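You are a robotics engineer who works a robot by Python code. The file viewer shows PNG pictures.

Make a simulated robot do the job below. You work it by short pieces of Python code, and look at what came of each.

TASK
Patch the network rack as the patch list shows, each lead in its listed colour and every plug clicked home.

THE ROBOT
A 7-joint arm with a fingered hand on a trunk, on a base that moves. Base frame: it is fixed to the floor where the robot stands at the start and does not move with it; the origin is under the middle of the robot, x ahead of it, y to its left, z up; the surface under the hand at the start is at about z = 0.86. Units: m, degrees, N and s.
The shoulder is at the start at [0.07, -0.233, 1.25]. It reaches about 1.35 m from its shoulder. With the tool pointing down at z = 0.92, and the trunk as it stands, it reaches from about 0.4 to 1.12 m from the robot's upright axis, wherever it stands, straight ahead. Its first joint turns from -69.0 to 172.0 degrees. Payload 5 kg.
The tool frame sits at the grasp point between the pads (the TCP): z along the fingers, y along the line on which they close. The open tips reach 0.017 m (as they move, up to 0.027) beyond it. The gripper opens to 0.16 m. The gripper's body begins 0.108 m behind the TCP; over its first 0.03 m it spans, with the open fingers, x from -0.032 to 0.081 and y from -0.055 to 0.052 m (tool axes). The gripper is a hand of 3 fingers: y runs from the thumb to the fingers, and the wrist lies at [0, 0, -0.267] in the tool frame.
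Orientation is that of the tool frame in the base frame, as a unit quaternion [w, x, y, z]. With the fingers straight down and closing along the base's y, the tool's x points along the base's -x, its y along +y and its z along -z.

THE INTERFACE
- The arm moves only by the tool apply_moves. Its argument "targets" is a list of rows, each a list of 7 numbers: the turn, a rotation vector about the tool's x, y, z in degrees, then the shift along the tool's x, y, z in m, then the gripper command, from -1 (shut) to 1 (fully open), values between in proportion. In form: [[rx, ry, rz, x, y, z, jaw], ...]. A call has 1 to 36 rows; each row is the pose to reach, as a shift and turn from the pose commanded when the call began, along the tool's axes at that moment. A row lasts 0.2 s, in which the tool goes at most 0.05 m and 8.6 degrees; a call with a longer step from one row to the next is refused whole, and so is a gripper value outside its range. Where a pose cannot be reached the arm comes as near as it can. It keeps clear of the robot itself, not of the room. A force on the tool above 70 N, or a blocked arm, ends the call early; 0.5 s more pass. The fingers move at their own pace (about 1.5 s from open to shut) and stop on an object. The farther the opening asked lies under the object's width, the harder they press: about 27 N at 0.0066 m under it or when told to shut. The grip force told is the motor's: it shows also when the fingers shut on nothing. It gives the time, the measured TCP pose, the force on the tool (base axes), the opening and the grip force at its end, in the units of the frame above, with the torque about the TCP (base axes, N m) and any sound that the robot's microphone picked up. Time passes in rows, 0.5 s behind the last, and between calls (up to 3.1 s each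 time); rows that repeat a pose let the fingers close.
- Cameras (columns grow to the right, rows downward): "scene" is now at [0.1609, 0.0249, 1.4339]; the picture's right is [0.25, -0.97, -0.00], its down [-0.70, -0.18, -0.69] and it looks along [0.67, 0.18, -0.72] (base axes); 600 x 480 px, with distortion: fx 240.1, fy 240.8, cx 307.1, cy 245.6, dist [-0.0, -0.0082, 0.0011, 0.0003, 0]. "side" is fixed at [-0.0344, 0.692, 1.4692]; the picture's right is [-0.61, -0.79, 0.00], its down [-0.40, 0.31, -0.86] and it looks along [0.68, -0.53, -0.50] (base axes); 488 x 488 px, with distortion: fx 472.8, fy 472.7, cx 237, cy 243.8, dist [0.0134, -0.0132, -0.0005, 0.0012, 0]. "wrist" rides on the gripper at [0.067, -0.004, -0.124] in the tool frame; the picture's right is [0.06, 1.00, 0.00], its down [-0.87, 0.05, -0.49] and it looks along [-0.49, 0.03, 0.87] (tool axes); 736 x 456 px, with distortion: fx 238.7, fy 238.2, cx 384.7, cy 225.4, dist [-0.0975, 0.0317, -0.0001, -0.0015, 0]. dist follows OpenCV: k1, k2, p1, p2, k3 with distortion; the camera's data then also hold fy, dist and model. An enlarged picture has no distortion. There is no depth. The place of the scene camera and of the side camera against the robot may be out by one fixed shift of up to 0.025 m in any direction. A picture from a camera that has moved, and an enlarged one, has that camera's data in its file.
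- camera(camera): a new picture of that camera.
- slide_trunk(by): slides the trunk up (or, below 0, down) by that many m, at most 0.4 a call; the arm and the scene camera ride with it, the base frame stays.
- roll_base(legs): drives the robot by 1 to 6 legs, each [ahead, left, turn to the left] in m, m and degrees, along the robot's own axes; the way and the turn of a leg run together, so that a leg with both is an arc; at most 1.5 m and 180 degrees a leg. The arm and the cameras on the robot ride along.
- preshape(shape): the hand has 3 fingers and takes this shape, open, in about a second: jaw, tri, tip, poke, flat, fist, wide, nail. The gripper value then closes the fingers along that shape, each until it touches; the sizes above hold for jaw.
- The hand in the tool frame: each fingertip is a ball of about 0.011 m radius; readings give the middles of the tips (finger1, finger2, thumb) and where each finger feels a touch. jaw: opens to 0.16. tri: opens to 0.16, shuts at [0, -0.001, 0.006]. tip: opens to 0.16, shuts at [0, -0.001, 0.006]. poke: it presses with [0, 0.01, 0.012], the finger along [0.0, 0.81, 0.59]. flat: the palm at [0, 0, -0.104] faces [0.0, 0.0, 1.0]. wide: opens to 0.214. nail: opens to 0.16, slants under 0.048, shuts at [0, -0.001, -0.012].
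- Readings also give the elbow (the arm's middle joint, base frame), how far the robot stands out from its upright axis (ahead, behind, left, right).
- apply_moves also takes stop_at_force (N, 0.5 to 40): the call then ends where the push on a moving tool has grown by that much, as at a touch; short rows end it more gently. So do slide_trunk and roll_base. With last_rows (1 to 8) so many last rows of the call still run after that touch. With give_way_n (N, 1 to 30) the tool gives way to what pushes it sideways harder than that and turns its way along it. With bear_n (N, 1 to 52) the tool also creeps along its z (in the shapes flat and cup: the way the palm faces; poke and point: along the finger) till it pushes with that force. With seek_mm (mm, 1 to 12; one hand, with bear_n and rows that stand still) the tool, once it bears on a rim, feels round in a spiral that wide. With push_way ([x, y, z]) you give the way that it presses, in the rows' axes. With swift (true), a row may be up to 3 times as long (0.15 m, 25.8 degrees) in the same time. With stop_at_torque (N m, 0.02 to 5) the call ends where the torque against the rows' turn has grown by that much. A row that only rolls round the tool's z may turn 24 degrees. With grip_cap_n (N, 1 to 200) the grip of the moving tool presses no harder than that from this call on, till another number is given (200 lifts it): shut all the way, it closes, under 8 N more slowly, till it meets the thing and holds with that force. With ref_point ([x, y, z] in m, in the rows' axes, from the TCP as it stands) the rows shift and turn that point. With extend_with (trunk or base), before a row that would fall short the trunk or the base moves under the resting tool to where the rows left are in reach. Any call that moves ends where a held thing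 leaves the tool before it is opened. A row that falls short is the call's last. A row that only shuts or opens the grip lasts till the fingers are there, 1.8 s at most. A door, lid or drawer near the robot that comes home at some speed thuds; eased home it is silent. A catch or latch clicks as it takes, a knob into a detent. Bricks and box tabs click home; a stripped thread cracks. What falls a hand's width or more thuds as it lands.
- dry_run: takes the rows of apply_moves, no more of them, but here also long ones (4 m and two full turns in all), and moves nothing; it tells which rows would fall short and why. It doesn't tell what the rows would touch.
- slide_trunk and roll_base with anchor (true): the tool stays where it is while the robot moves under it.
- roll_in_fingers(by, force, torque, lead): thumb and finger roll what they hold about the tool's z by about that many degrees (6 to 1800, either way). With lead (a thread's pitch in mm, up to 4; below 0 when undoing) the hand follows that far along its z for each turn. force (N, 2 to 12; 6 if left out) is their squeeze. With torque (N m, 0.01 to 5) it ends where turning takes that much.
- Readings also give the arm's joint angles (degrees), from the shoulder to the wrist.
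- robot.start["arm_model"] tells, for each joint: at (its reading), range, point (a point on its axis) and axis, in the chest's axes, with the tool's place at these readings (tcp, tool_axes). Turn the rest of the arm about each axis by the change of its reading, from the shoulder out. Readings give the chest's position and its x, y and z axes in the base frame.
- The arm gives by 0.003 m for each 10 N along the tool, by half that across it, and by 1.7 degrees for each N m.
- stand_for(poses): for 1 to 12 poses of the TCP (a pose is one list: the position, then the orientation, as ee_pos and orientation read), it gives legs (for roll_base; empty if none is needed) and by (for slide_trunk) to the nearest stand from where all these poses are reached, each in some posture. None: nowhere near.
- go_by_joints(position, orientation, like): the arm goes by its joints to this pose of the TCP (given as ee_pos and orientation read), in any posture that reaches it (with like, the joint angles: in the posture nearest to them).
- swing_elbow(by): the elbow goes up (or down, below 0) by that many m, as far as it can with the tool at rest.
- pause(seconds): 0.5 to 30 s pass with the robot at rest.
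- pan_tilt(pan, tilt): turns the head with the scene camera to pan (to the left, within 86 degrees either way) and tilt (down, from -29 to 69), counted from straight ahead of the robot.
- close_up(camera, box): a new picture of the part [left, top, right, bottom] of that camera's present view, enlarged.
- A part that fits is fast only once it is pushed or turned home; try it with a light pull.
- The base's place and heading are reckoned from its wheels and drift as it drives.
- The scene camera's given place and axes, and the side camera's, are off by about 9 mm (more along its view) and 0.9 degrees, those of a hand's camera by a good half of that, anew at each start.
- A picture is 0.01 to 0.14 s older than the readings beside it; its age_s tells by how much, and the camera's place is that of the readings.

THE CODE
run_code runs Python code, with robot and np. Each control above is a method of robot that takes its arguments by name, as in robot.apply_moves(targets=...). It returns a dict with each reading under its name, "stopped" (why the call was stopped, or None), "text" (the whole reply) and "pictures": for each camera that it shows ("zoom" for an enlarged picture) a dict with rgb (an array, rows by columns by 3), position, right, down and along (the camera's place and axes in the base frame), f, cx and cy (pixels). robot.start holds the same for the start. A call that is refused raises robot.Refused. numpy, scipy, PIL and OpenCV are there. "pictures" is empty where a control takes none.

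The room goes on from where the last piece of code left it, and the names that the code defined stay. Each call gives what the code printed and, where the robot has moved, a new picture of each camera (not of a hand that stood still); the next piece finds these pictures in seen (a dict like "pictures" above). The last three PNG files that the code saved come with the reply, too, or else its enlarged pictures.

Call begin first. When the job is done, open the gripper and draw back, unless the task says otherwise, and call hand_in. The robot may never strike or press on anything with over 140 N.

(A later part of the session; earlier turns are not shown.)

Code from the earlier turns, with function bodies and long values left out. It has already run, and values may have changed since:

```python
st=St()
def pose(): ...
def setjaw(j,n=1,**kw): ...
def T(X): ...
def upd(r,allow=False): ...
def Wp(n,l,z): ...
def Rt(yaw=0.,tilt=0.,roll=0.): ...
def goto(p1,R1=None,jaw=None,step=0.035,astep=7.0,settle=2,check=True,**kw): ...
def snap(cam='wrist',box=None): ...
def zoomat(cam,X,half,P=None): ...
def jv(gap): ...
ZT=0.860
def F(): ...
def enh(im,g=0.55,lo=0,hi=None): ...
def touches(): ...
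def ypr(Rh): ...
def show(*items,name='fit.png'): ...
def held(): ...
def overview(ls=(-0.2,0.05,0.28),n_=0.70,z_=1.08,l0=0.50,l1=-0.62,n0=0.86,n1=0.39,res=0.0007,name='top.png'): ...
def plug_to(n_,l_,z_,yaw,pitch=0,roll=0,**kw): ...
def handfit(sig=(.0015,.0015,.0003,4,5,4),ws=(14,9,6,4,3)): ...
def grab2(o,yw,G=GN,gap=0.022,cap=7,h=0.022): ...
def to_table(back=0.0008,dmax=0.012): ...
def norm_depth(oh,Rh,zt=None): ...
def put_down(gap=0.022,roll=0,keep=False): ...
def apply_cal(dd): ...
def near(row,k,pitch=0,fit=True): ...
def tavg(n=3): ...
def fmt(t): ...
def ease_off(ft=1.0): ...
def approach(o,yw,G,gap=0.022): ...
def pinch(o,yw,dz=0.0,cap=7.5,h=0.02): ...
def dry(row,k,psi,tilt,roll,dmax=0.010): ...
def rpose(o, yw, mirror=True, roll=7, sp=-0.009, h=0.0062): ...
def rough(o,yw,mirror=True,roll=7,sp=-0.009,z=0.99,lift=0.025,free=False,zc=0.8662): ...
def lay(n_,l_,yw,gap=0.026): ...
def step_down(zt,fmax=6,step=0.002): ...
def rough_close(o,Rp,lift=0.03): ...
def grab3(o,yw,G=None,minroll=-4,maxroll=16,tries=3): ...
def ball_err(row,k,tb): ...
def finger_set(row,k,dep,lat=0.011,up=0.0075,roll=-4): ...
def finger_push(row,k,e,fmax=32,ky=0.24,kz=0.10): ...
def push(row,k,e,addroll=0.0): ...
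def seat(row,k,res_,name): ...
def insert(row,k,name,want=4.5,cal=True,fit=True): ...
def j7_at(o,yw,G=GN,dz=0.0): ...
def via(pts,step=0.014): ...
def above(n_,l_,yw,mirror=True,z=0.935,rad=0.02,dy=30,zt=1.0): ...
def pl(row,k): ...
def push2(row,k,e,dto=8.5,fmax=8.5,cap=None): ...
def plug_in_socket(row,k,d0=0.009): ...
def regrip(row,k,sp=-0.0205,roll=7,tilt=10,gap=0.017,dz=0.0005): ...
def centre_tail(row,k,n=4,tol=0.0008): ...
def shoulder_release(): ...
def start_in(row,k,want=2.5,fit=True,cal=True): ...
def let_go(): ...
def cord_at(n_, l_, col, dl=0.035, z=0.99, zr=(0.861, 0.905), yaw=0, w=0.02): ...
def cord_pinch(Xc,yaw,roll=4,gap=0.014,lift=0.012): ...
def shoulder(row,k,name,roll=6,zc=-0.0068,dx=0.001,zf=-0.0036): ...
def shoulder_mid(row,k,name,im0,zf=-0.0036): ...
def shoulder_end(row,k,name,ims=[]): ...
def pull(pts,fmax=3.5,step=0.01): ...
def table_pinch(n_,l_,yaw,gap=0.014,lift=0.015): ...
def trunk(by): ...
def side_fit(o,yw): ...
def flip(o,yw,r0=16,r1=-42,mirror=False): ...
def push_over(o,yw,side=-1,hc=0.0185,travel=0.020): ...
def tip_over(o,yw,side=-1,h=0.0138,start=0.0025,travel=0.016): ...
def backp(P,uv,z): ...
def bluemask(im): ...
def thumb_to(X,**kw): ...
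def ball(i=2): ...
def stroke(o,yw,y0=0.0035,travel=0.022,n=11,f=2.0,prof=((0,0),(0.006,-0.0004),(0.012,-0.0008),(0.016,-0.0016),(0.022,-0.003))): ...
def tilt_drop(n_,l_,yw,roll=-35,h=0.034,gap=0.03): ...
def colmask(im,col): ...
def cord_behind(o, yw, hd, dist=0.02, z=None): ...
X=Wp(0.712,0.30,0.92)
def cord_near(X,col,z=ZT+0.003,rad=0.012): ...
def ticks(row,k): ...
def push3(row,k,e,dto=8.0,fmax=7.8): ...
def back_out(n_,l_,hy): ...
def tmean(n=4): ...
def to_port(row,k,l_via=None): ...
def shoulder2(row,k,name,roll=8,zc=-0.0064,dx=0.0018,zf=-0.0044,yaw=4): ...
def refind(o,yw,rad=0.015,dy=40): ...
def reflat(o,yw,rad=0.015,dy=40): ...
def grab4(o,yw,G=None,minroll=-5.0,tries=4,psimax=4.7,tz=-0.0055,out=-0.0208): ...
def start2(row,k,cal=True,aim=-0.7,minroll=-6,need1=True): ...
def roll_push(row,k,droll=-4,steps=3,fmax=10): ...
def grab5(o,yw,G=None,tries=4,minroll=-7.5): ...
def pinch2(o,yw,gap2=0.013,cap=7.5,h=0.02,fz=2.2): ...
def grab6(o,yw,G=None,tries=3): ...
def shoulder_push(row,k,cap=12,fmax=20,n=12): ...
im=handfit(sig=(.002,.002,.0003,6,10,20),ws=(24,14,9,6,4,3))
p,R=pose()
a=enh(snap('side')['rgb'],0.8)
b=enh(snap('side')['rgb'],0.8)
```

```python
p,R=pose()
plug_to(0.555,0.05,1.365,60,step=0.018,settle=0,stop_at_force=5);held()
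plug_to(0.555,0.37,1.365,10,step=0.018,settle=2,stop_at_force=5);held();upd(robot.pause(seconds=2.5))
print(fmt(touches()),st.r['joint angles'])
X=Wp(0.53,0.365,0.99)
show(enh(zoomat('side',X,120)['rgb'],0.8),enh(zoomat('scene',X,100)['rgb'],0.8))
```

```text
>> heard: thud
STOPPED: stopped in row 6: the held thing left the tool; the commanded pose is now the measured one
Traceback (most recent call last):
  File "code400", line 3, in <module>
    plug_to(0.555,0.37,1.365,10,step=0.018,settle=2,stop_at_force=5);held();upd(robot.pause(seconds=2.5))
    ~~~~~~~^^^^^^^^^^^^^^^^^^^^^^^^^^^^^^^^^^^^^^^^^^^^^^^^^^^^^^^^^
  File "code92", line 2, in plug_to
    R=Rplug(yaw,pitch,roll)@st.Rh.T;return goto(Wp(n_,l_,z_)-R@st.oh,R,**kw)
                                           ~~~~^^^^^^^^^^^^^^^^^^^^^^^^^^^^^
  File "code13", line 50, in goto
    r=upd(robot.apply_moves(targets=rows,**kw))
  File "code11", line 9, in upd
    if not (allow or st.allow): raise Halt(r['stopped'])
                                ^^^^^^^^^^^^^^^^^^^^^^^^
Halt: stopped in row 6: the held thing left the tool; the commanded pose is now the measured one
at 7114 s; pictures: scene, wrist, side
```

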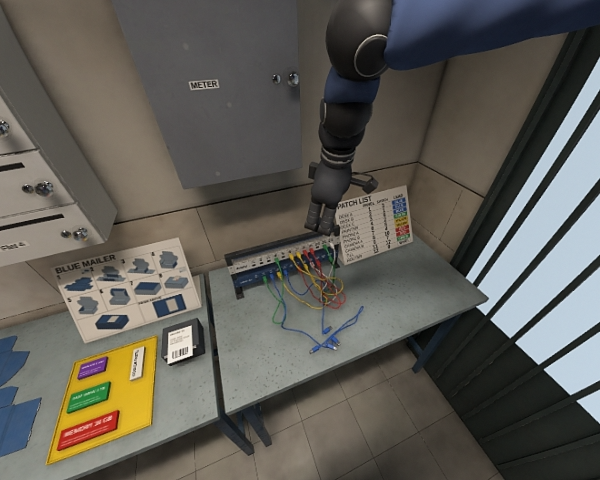

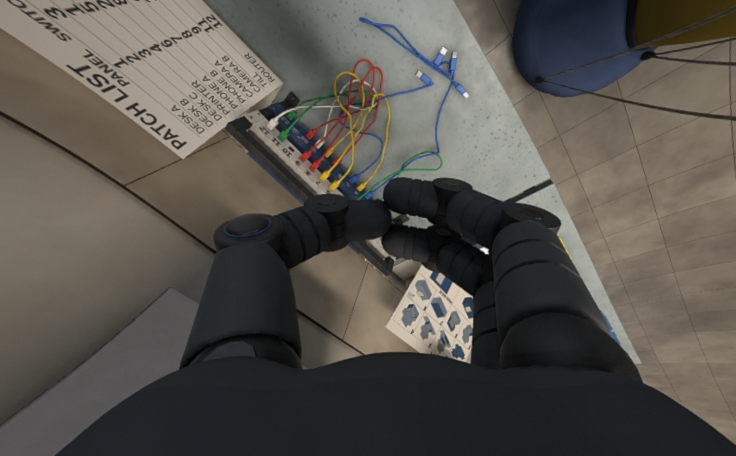

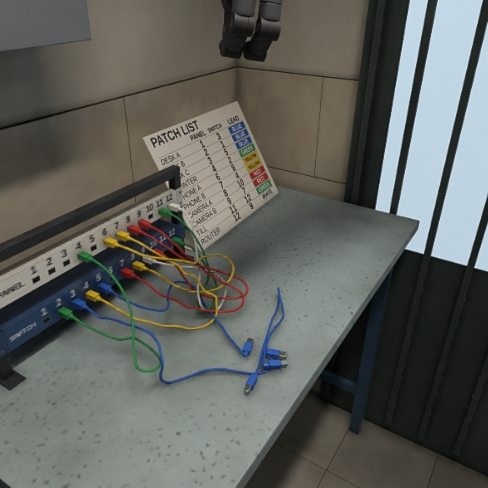

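```python
setjaw(jv(0.04),n=2)
upd(robot.slide_trunk(by=-0.275));print(T(pose()[0]),st.r['trunk travel left (down, up)'])
overview(ls=(0.2,0.03),n_=0.60,z_=1.05,l0=0.40,l1=-0.25,n0=0.80,n1=0.40,res=0.0005)
```

```text
[0.5542 0.1249 1.0873] [-0.646, 0.294]
at 7127 s; pictures: scene, wrist, side, top.png
```

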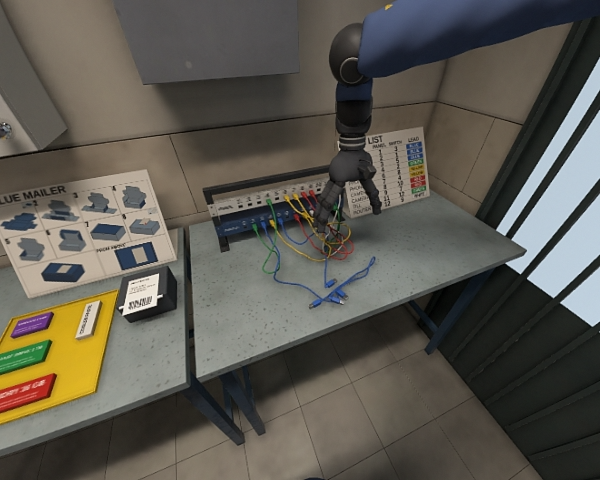

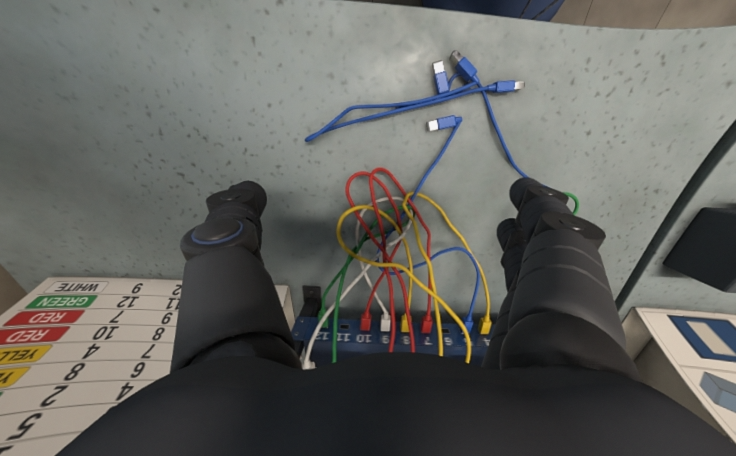

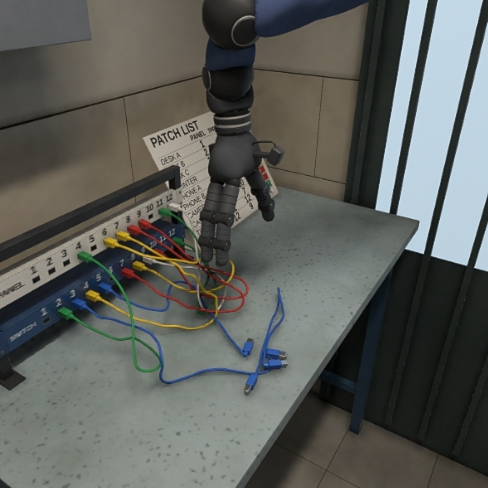

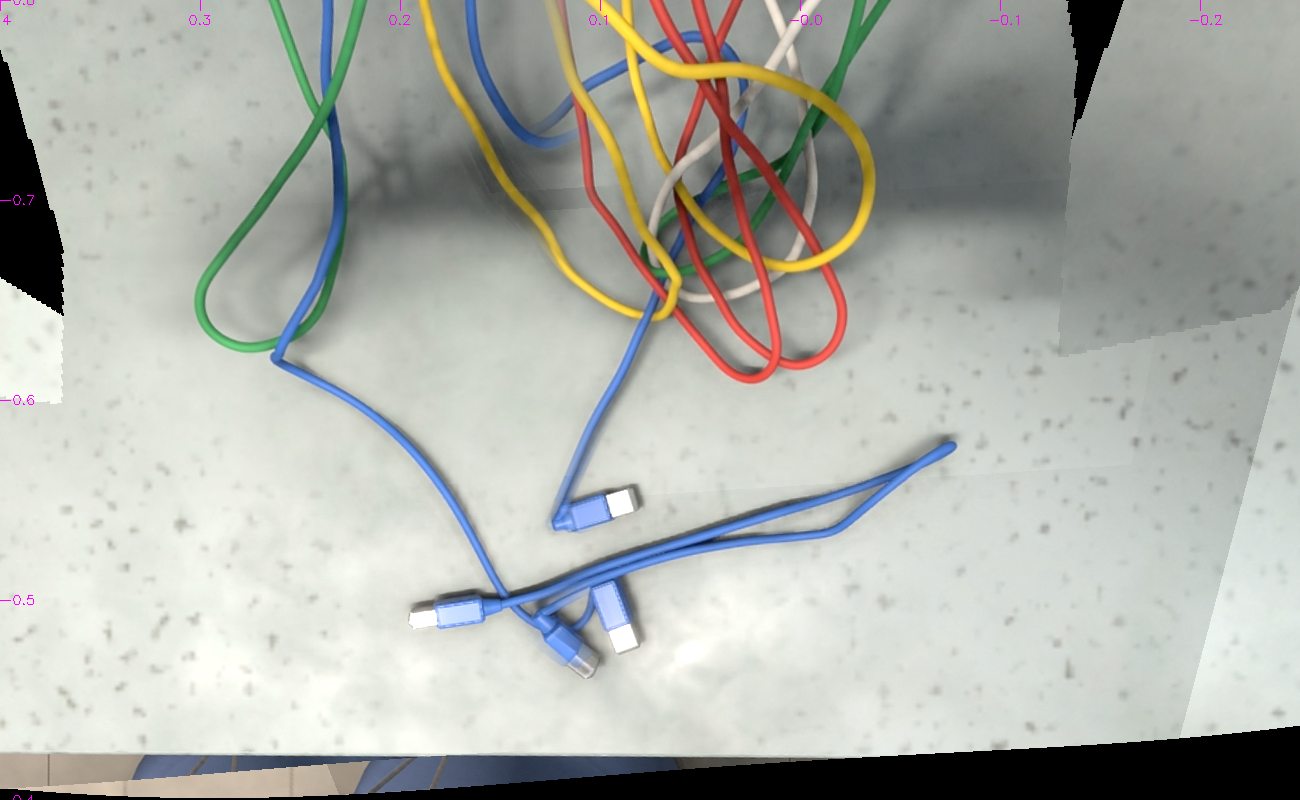

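```python
goto(Wp(0.52,0.13,0.97),Rt(0,-6),jaw=1,settle=3);upd(robot.pause(seconds=0.8))
a=enh(zoomat('wrist',Wp(0.50,0.13,0.866),200)['rgb'],0.7)
b=enh(zoomat('side',Wp(0.52,0.05,0.87),130)['rgb'],0.7)
show(a,b)
```

```text
at 7130 s; pictures: scene, wrist, side, fit.png
```

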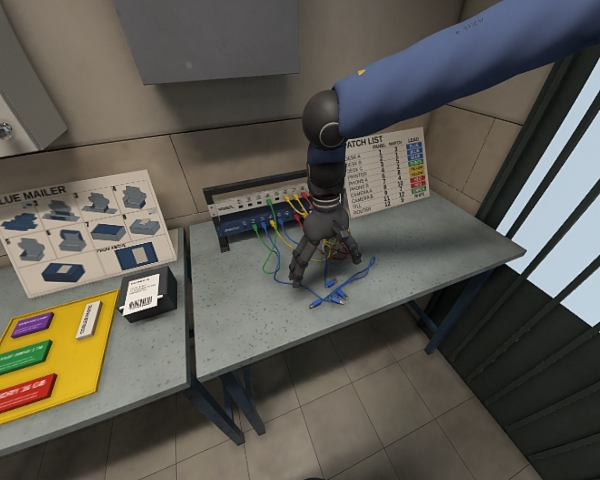

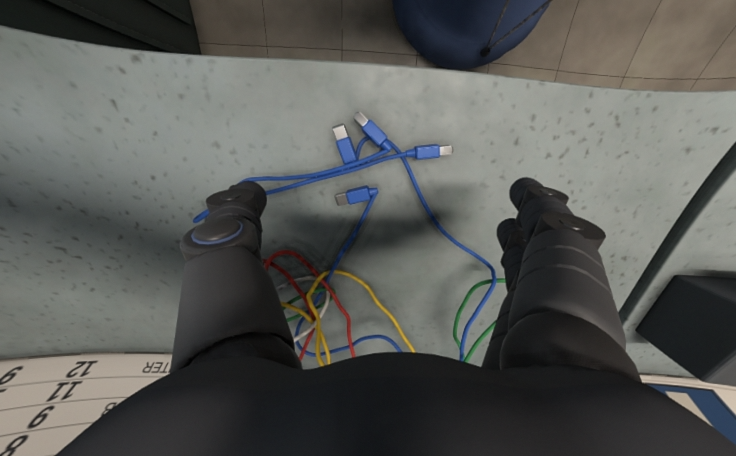

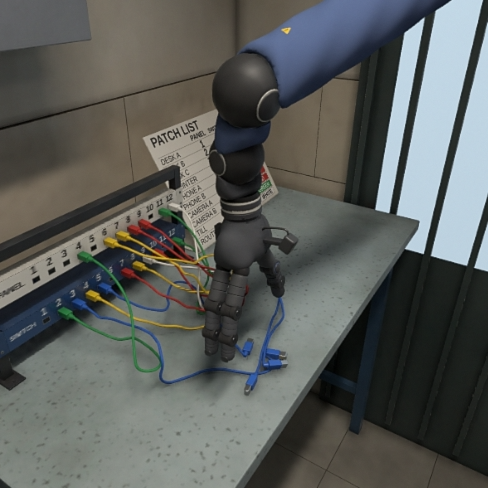

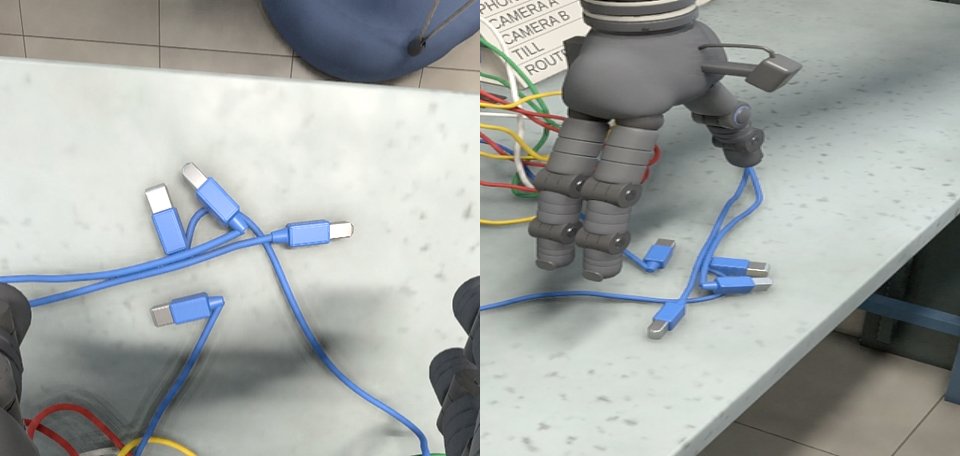

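```python
o,yw=above(0.495,0.170,97,mirror=False)
o,a=side_fit(o,yw);print(T(o),a)
```

```text
found [0.4912 0.1862 0.866 ] 99 0.61
plug [0.4921 0.1852 0.8653] yaw 97.6 rms 0.87 sc 119 dz -1.9 | 153 [0.4917 0.1844 0.8674] [98.5  2.2 82.8] 0.71
152 [0.4917 0.1845 0.8674] [98.6  2.6 82.6] 0.63
111 [0.4916 0.1845 0.8664] [98.5 -3.8 -5.9] 0.57
[0.4917 0.1845 0.867 ] [98.5452  2.1996 82.7609]
at 7138 s; pictures: scene, wrist, side, fit.png
```

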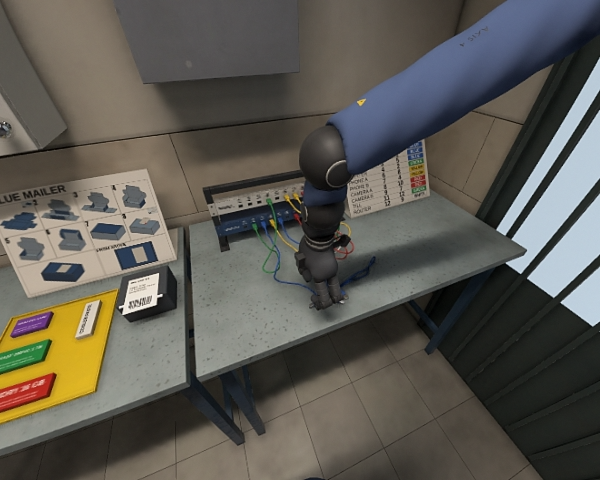

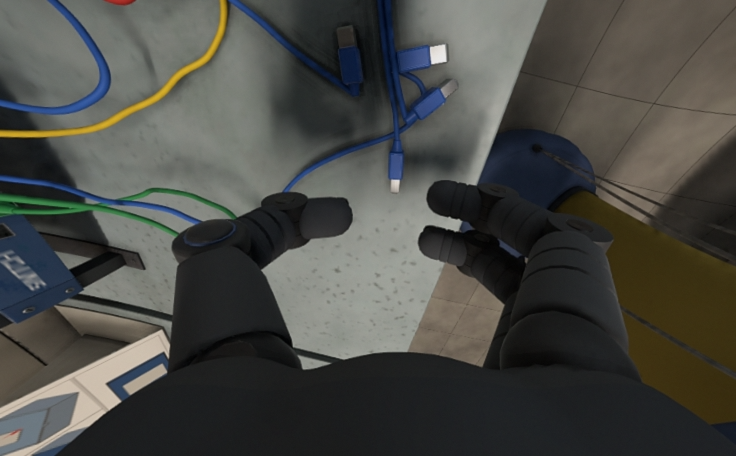

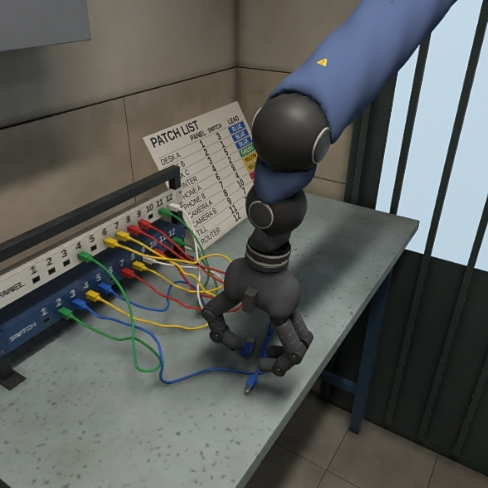

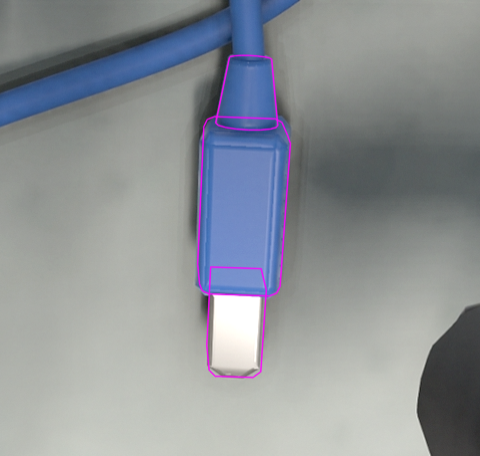

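```python
r_=rough(o,a[0],mirror=False,roll=4,sp=-0.010,lift=0.015,free=True)
print(fmt(touches()),st.oh,ypr(st.Rh),T(pose()[0]))
```

```text
plug [0.4916 0.1831 0.8663] [99.5 -2.5 -3.7] sc 122 rms 0.57
plug [0.4902 0.1827 0.8666] [101.2   2.5  -2.5] sc 144 rms 0.73
closed z 0.8654 [[15.6, 3.9, -9.0], [-10.2, 4.0, -4.7], [0.6, -7.0, -8.2]]
lifted 4.8 [[15.0, 3.9, -8.1], [-10.3, 4.0, -3.8], [2.9, -7.0, -7.0]]
[[15.0, 3.9, -8.1], [-10.3, 4.0, -3.8], [2.9, -7.0, -7.0]] [-0.0022 -0.0005  0.0003] [ 0.7 -2.7  1.4] [0.4884 0.1803 0.8808]
at 7153 s; pictures: scene, wrist, side, fit.png
```

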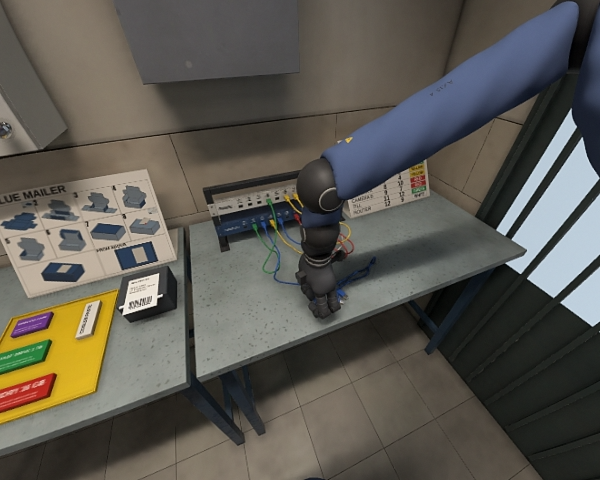

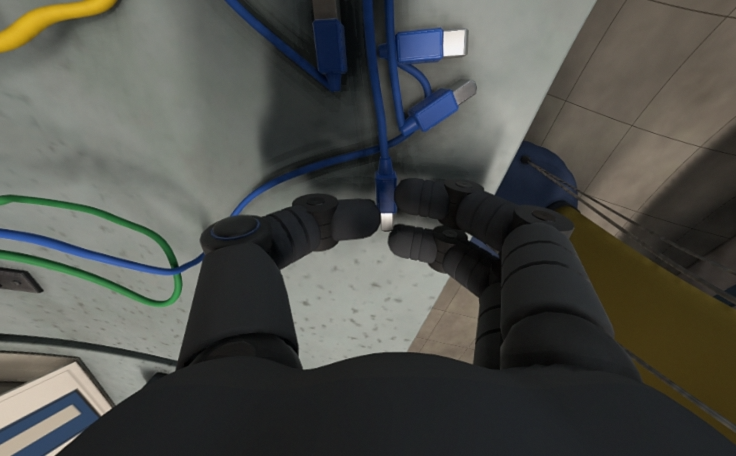

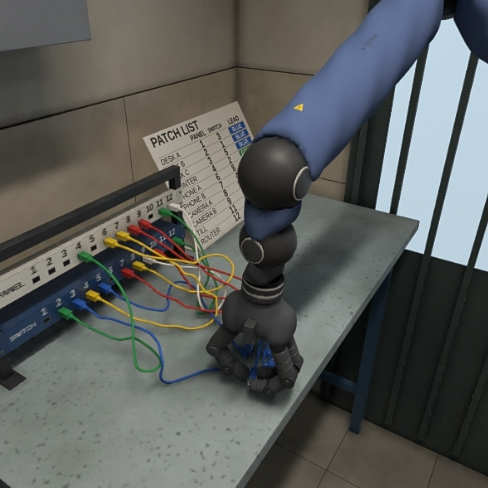

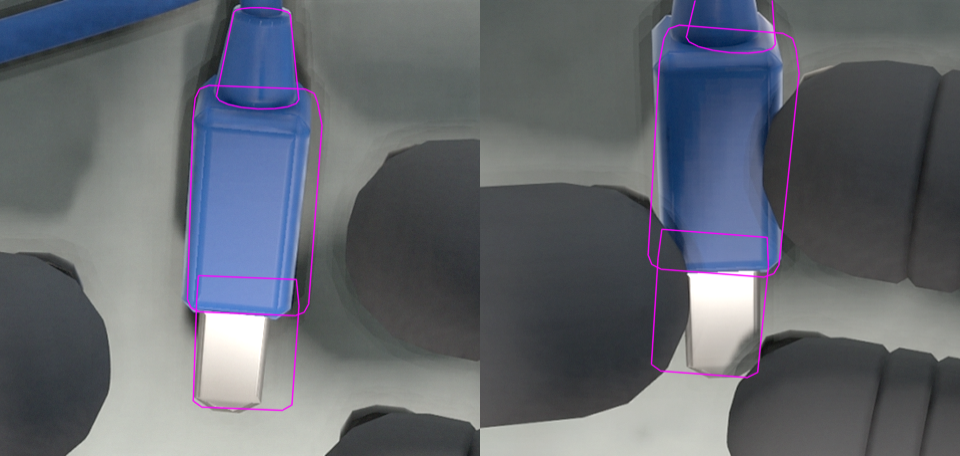

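```python
plug_to(0.49,0.21,0.895,97,step=0.012,settle=0,stop_at_force=4);held()
plug_to(0.50,0.33,0.895,85,step=0.012,settle=1,stop_at_force=4);held();print(fmt(touches()),F())
```

```text
[[19.6, 4.3, -1.5], [-12.3, 4.1, -2.8], [4.2, -6.4, -4.3]] [-0.3 -0.5  0. ]
at 7160 s; pictures: scene, wrist, side
```

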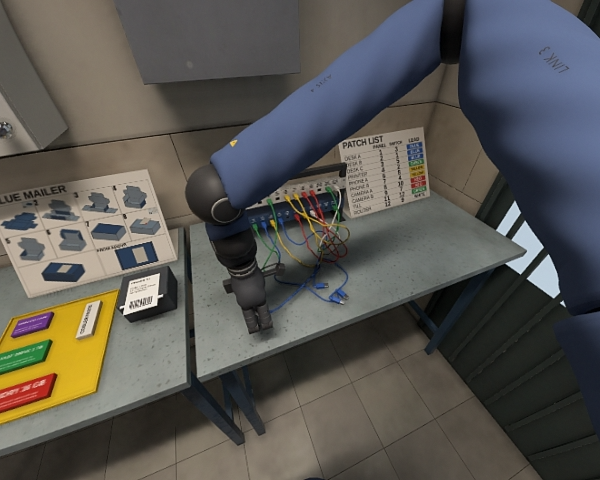

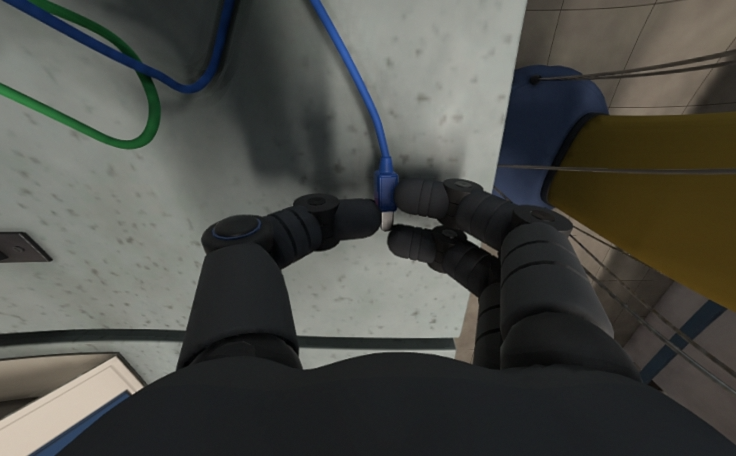

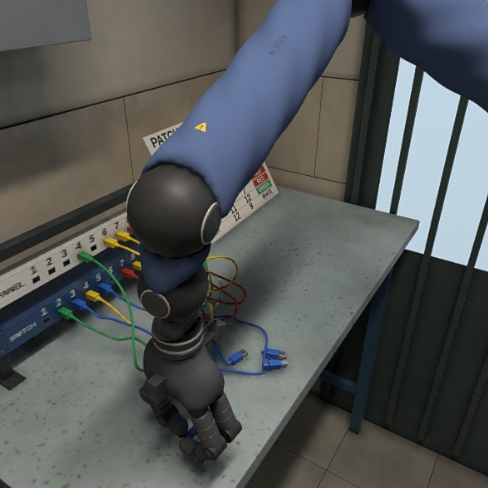

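```python
a=enh(zoomat('scene',Wp(0.56,0.12,0.866),110)['rgb'],0.7)
b=enh(zoomat('side',Wp(0.56,0.10,0.87),130)['rgb'],0.7)
show(a,b)
```

```text
at 7163 s; pictures: fit.png
```

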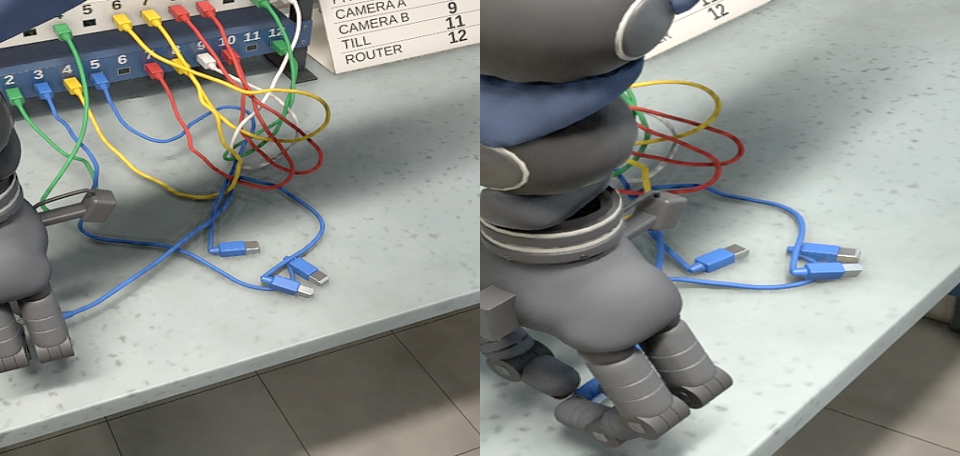

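```python
plug_to(0.53,0.41,0.915,75,step=0.012,settle=1,stop_at_force=4);held();print(fmt(touches()),F())
a=enh(zoomat('scene',Wp(0.56,0.15,0.866),130)['rgb'],0.7)
b=enh(zoomat('side',Wp(0.56,0.10,0.87),130)['rgb'],0.7)
show(a,b)
```

```text
[[15.2, 4.7, -2.0], [-9.7, 4.2, -1.0], [7.1, -7.3, -2.3]] [-0.4 -0.4 -0.2]
at 7171 s; pictures: scene, wrist, side, fit.png
```

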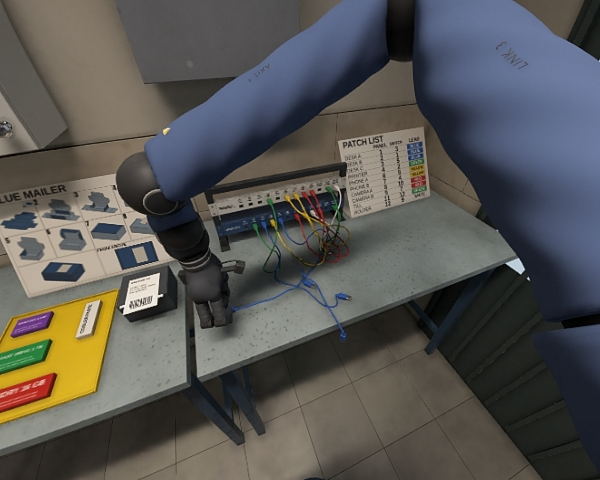

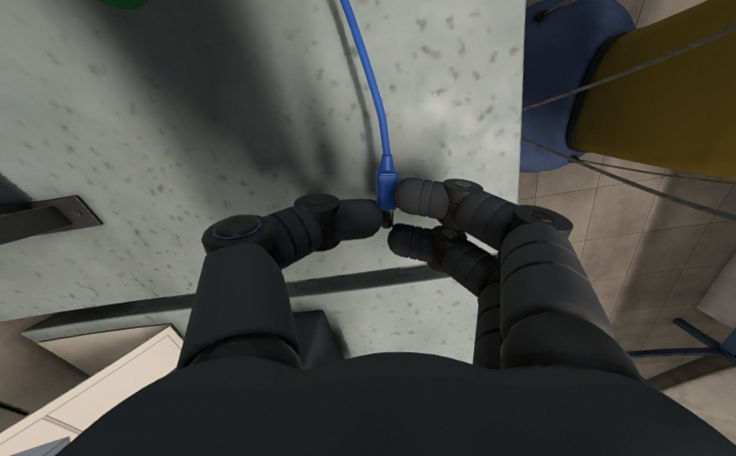

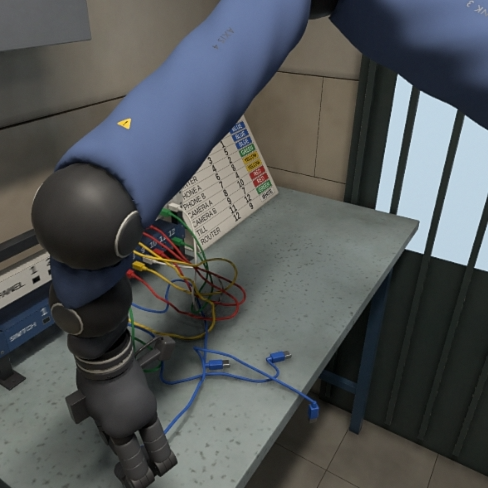

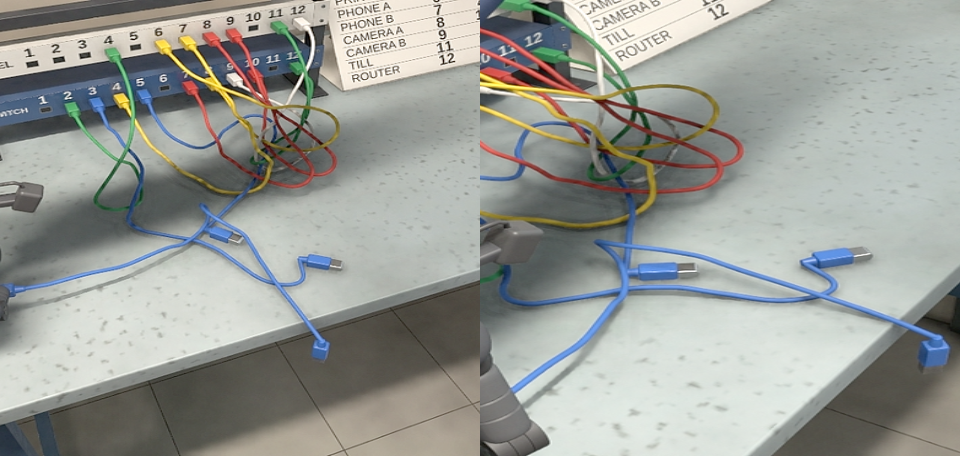

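```python
plug_to(0.60,0.42,0.888,60,step=0.012,settle=0,stop_at_force=4);held();print(fmt(touches()),F())
plug_to(0.68,0.415,0.888,40,step=0.012,settle=1,stop_at_force=4);held();print(fmt(touches()),F())
a=enh(zoomat('scene',Wp(0.54,0.2,0.866),150)['rgb'],0.7)
b=enh(zoomat('side',Wp(0.52,0.2,0.87),170)['rgb'],0.7)
show(a,b)
```

```text
[[18.5, 4.9, -2.4], [-9.6, 3.0, -1.5], [6.2, -6.8, -2.3]] [-0.8 -0.2  0.2]
[[14.6, 5.7, -1.8], [-10.1, 3.0, -2.2], [6.2, -6.9, -1.9]] [-0.4 -0.6 -0.4]
at 7179 s; pictures: scene, wrist, side, fit.png
```

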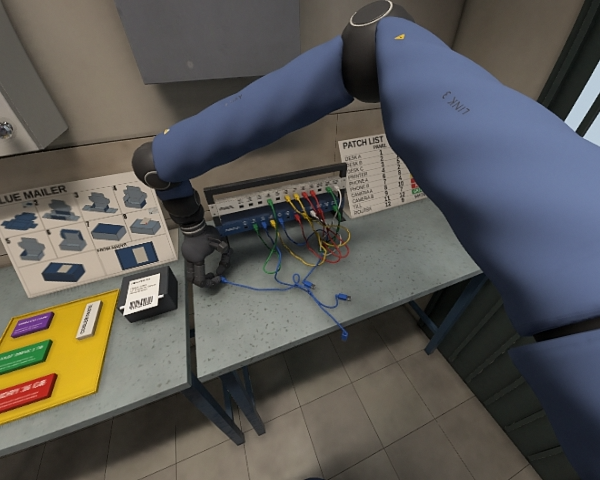

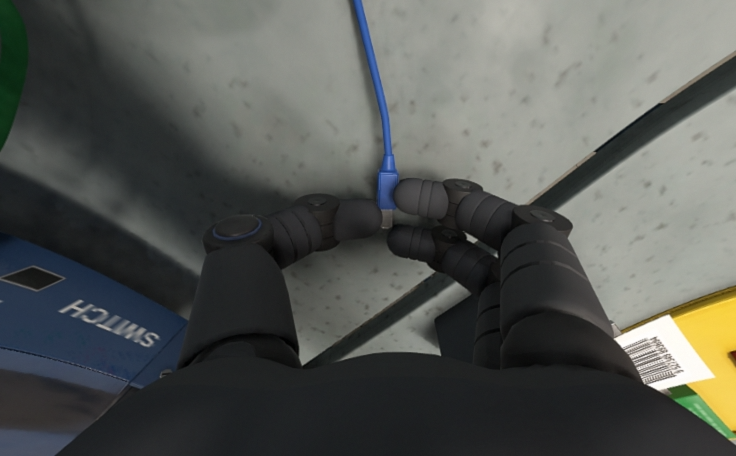

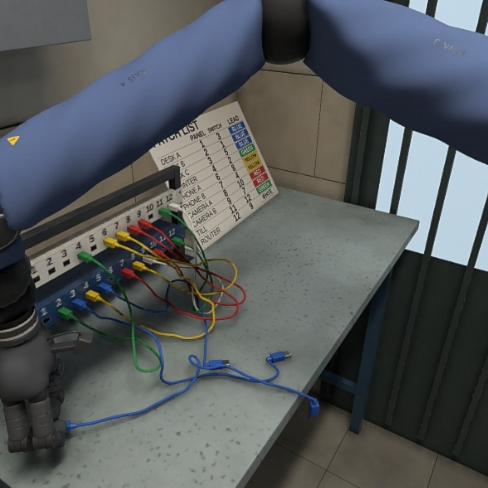

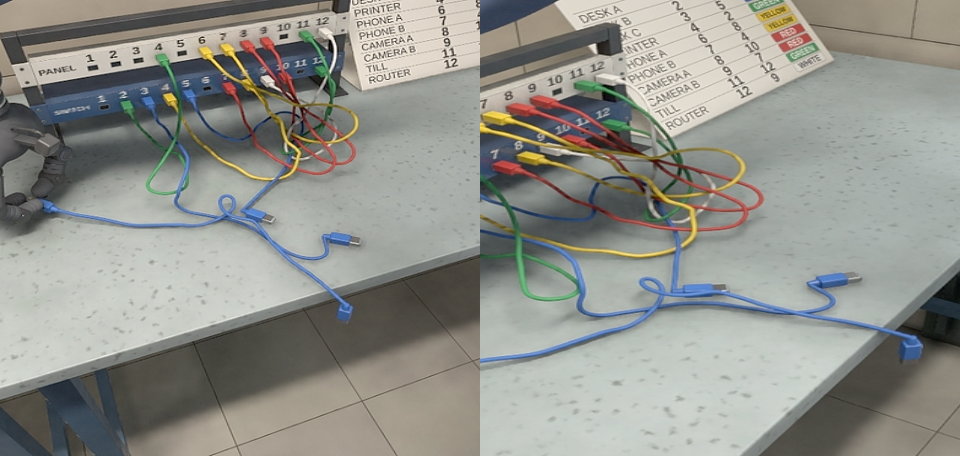

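```python
o,yw=lay(0.672,0.41,40)
p,R=pose();goto([p[0],p[1],0.99],R,settle=0)
goto(Wp(0.52,0.16,1.0),Rt(0,-6),jaw=1,settle=3);upd(robot.pause(seconds=0.8))
a=enh(zoomat('wrist',Wp(0.49,0.15,0.866),230)['rgb'],0.7)
b=enh(zoomat('side',Wp(0.5,0.15,0.87),130)['rgb'],0.7)
show(a,b)
overview(ls=(0.16,),n_=0.52,z_=1.0,l0=0.48,l1=-0.05,n0=0.75,n1=0.38,res=0.0005)
```

```text
STOPPED: stopped in row 7: the force on the tool changed by as much as was asked; the commanded pose now lies on the row's line, as far along as the tool got
laid [0.6734 0.4085 0.8699]
at 7194 s; pictures: scene, wrist, side, fit.png, top.png
```

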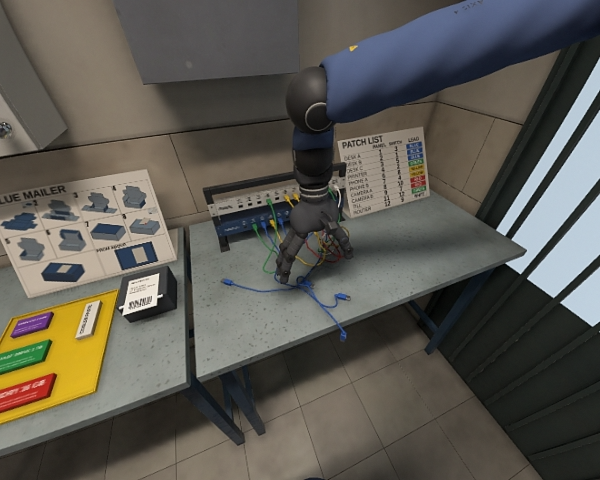

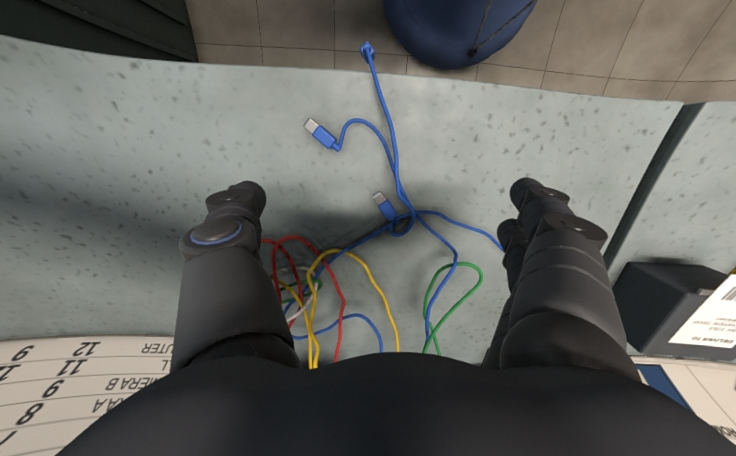

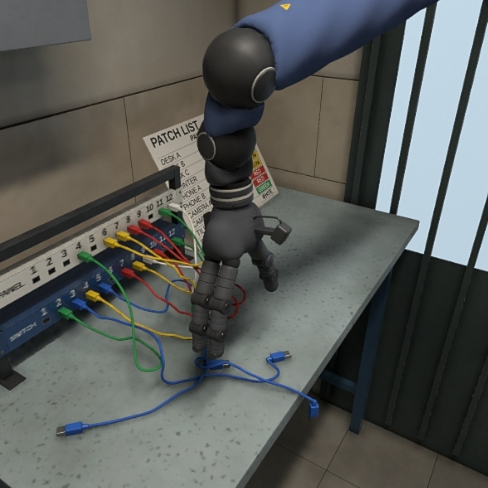

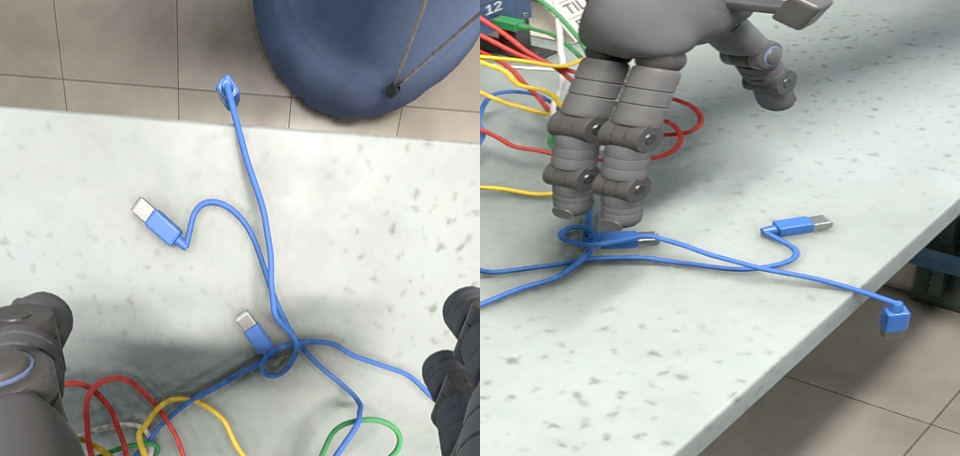

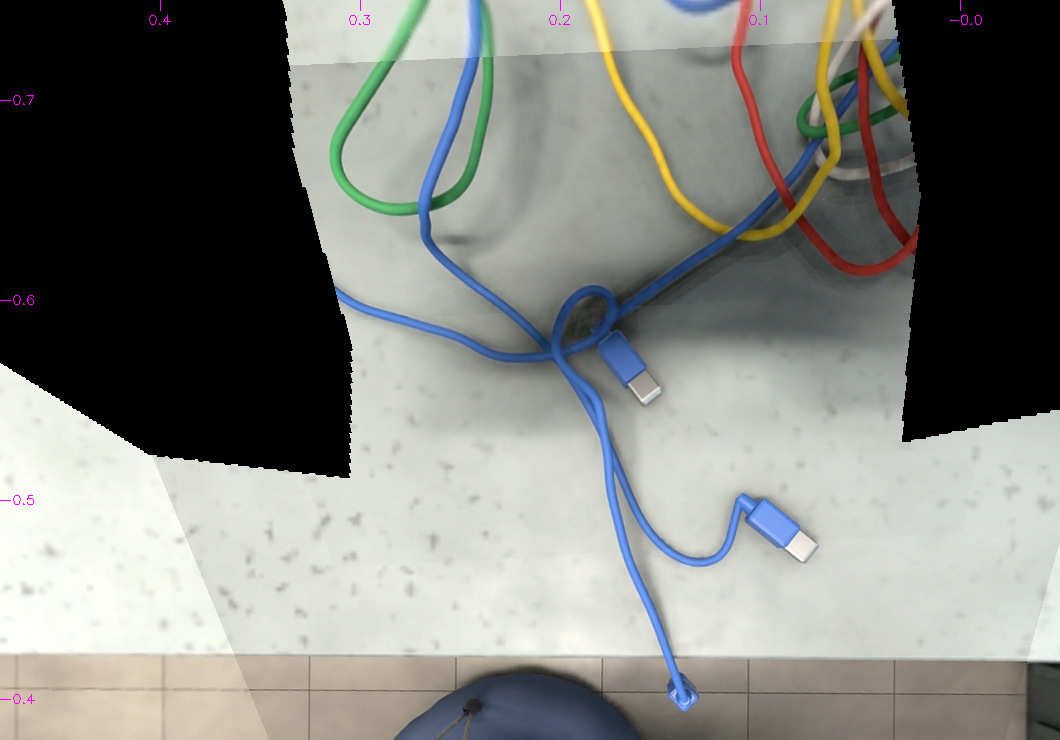

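```python
goto(Wp(0.445,0.152,0.94),Rt(21,0,0),jaw=jv(0.04),settle=3);upd(robot.pause(seconds=0.6))
c,h=cord_near(Wp(0.441,0.152,ZT+0.004),'blue',z=ZT+0.004);print(c,h)
print(st.r['joint angles'],T(np.array(st.r['elbow'])))
```

```text
[0.4399 0.1539 0.864 ] 21.535098710214804
[118.8, 33.5, -118.5, 137.0, -65.5, 8.0, 64.2] [ 0.3315 -0.2207  1.4749]
at 7197 s; pictures: scene, wrist, side, c.png
```

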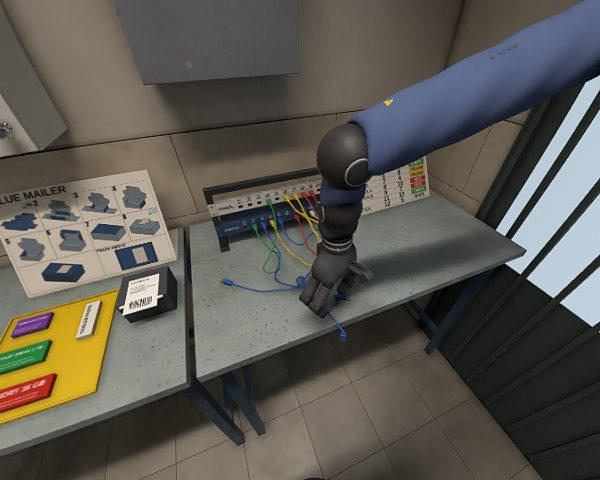

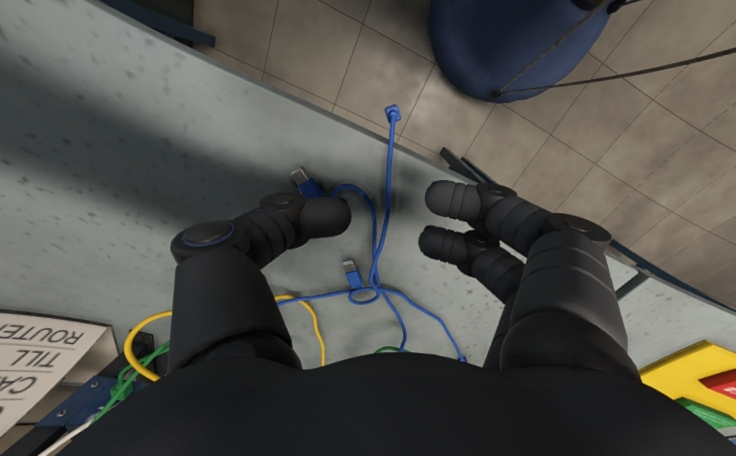

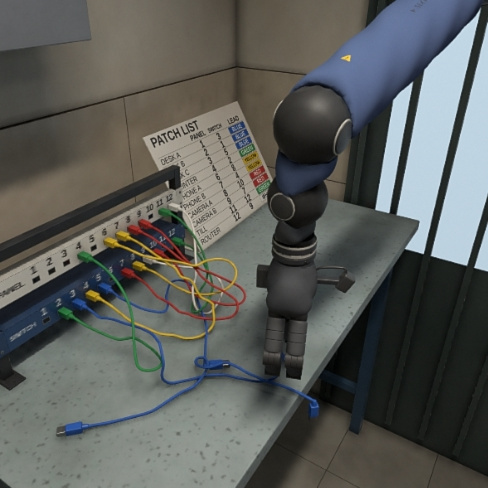

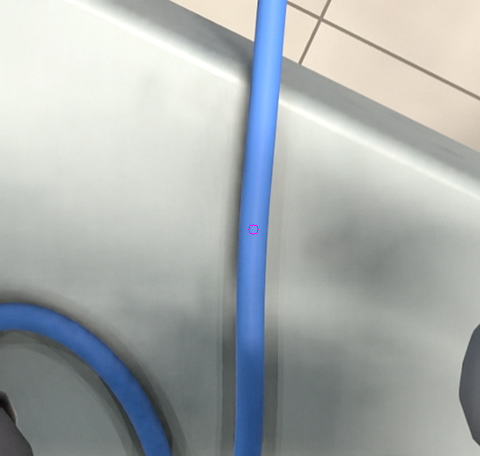

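```python
table_pinch(0.4445,0.1557,21,gap=0.014,lift=0.015)
```

```text
[0.4453 0.1554 0.8588] [ 0.6 -0.2  0.1]
[0.444  0.156  0.8589] [-0.4 -0.1  2.5] [[15.7, 7.6, -0.5], [-15.2, 7.0, -1.1], [0.3, -11.7, -1.5]]
[None, None, None] [ 0.1  0.  -0.6]
at 7208 s; pictures: scene, wrist, side, fit.png
```

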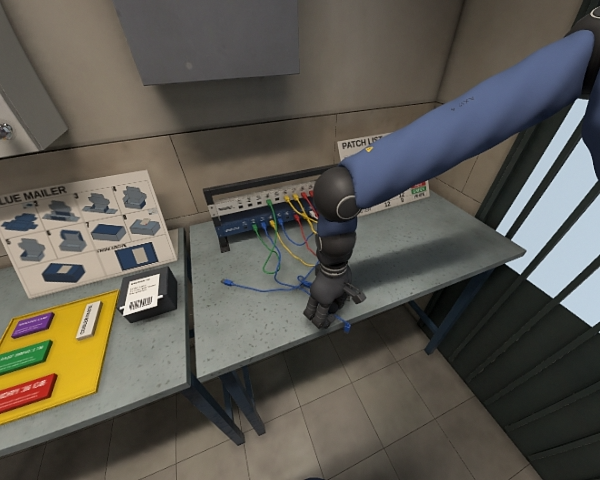

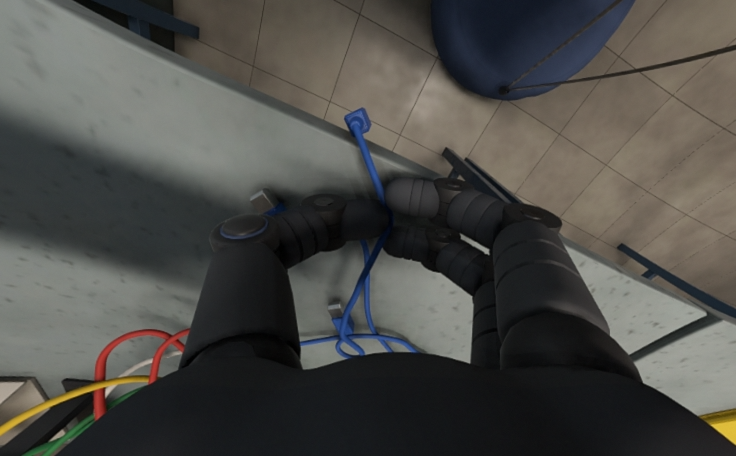

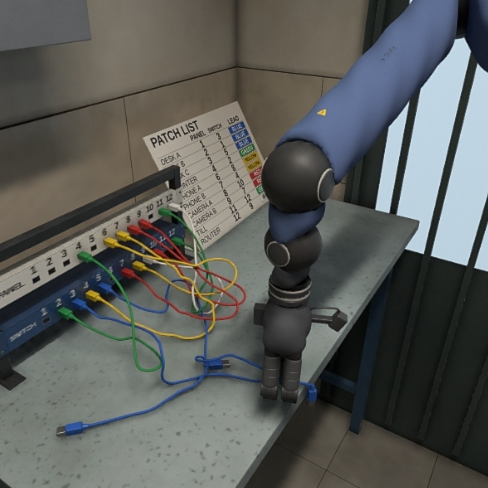

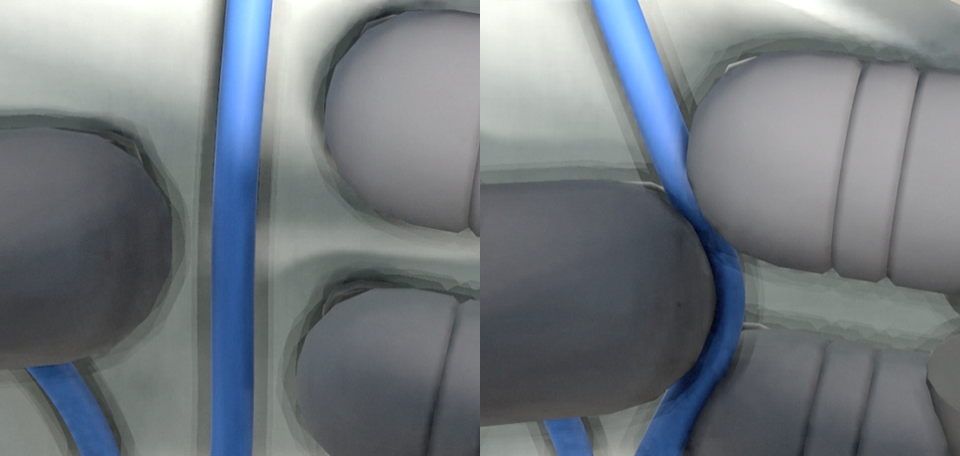

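```python
goto(Wp(0.445,0.158,0.925),Rt(21,0,0),step=0.012,settle=1,stop_at_force=4)
a=enh(zoomat('side',Wp(0.43,0.16,0.9),110)['rgb'],0.7)
goto(Wp(0.485,0.28,0.925),Rt(-25,0,0),step=0.012,settle=2,stop_at_force=4);upd(robot.pause(seconds=1.0))
b=enh(zoomat('side',Wp(0.49,0.26,0.9),150)['rgb'],0.7)
show(a,b);print(F())
```

```text
[-0.1 -0.3 -0.3]
at 7219 s; pictures: scene, wrist, side, fit.png
```

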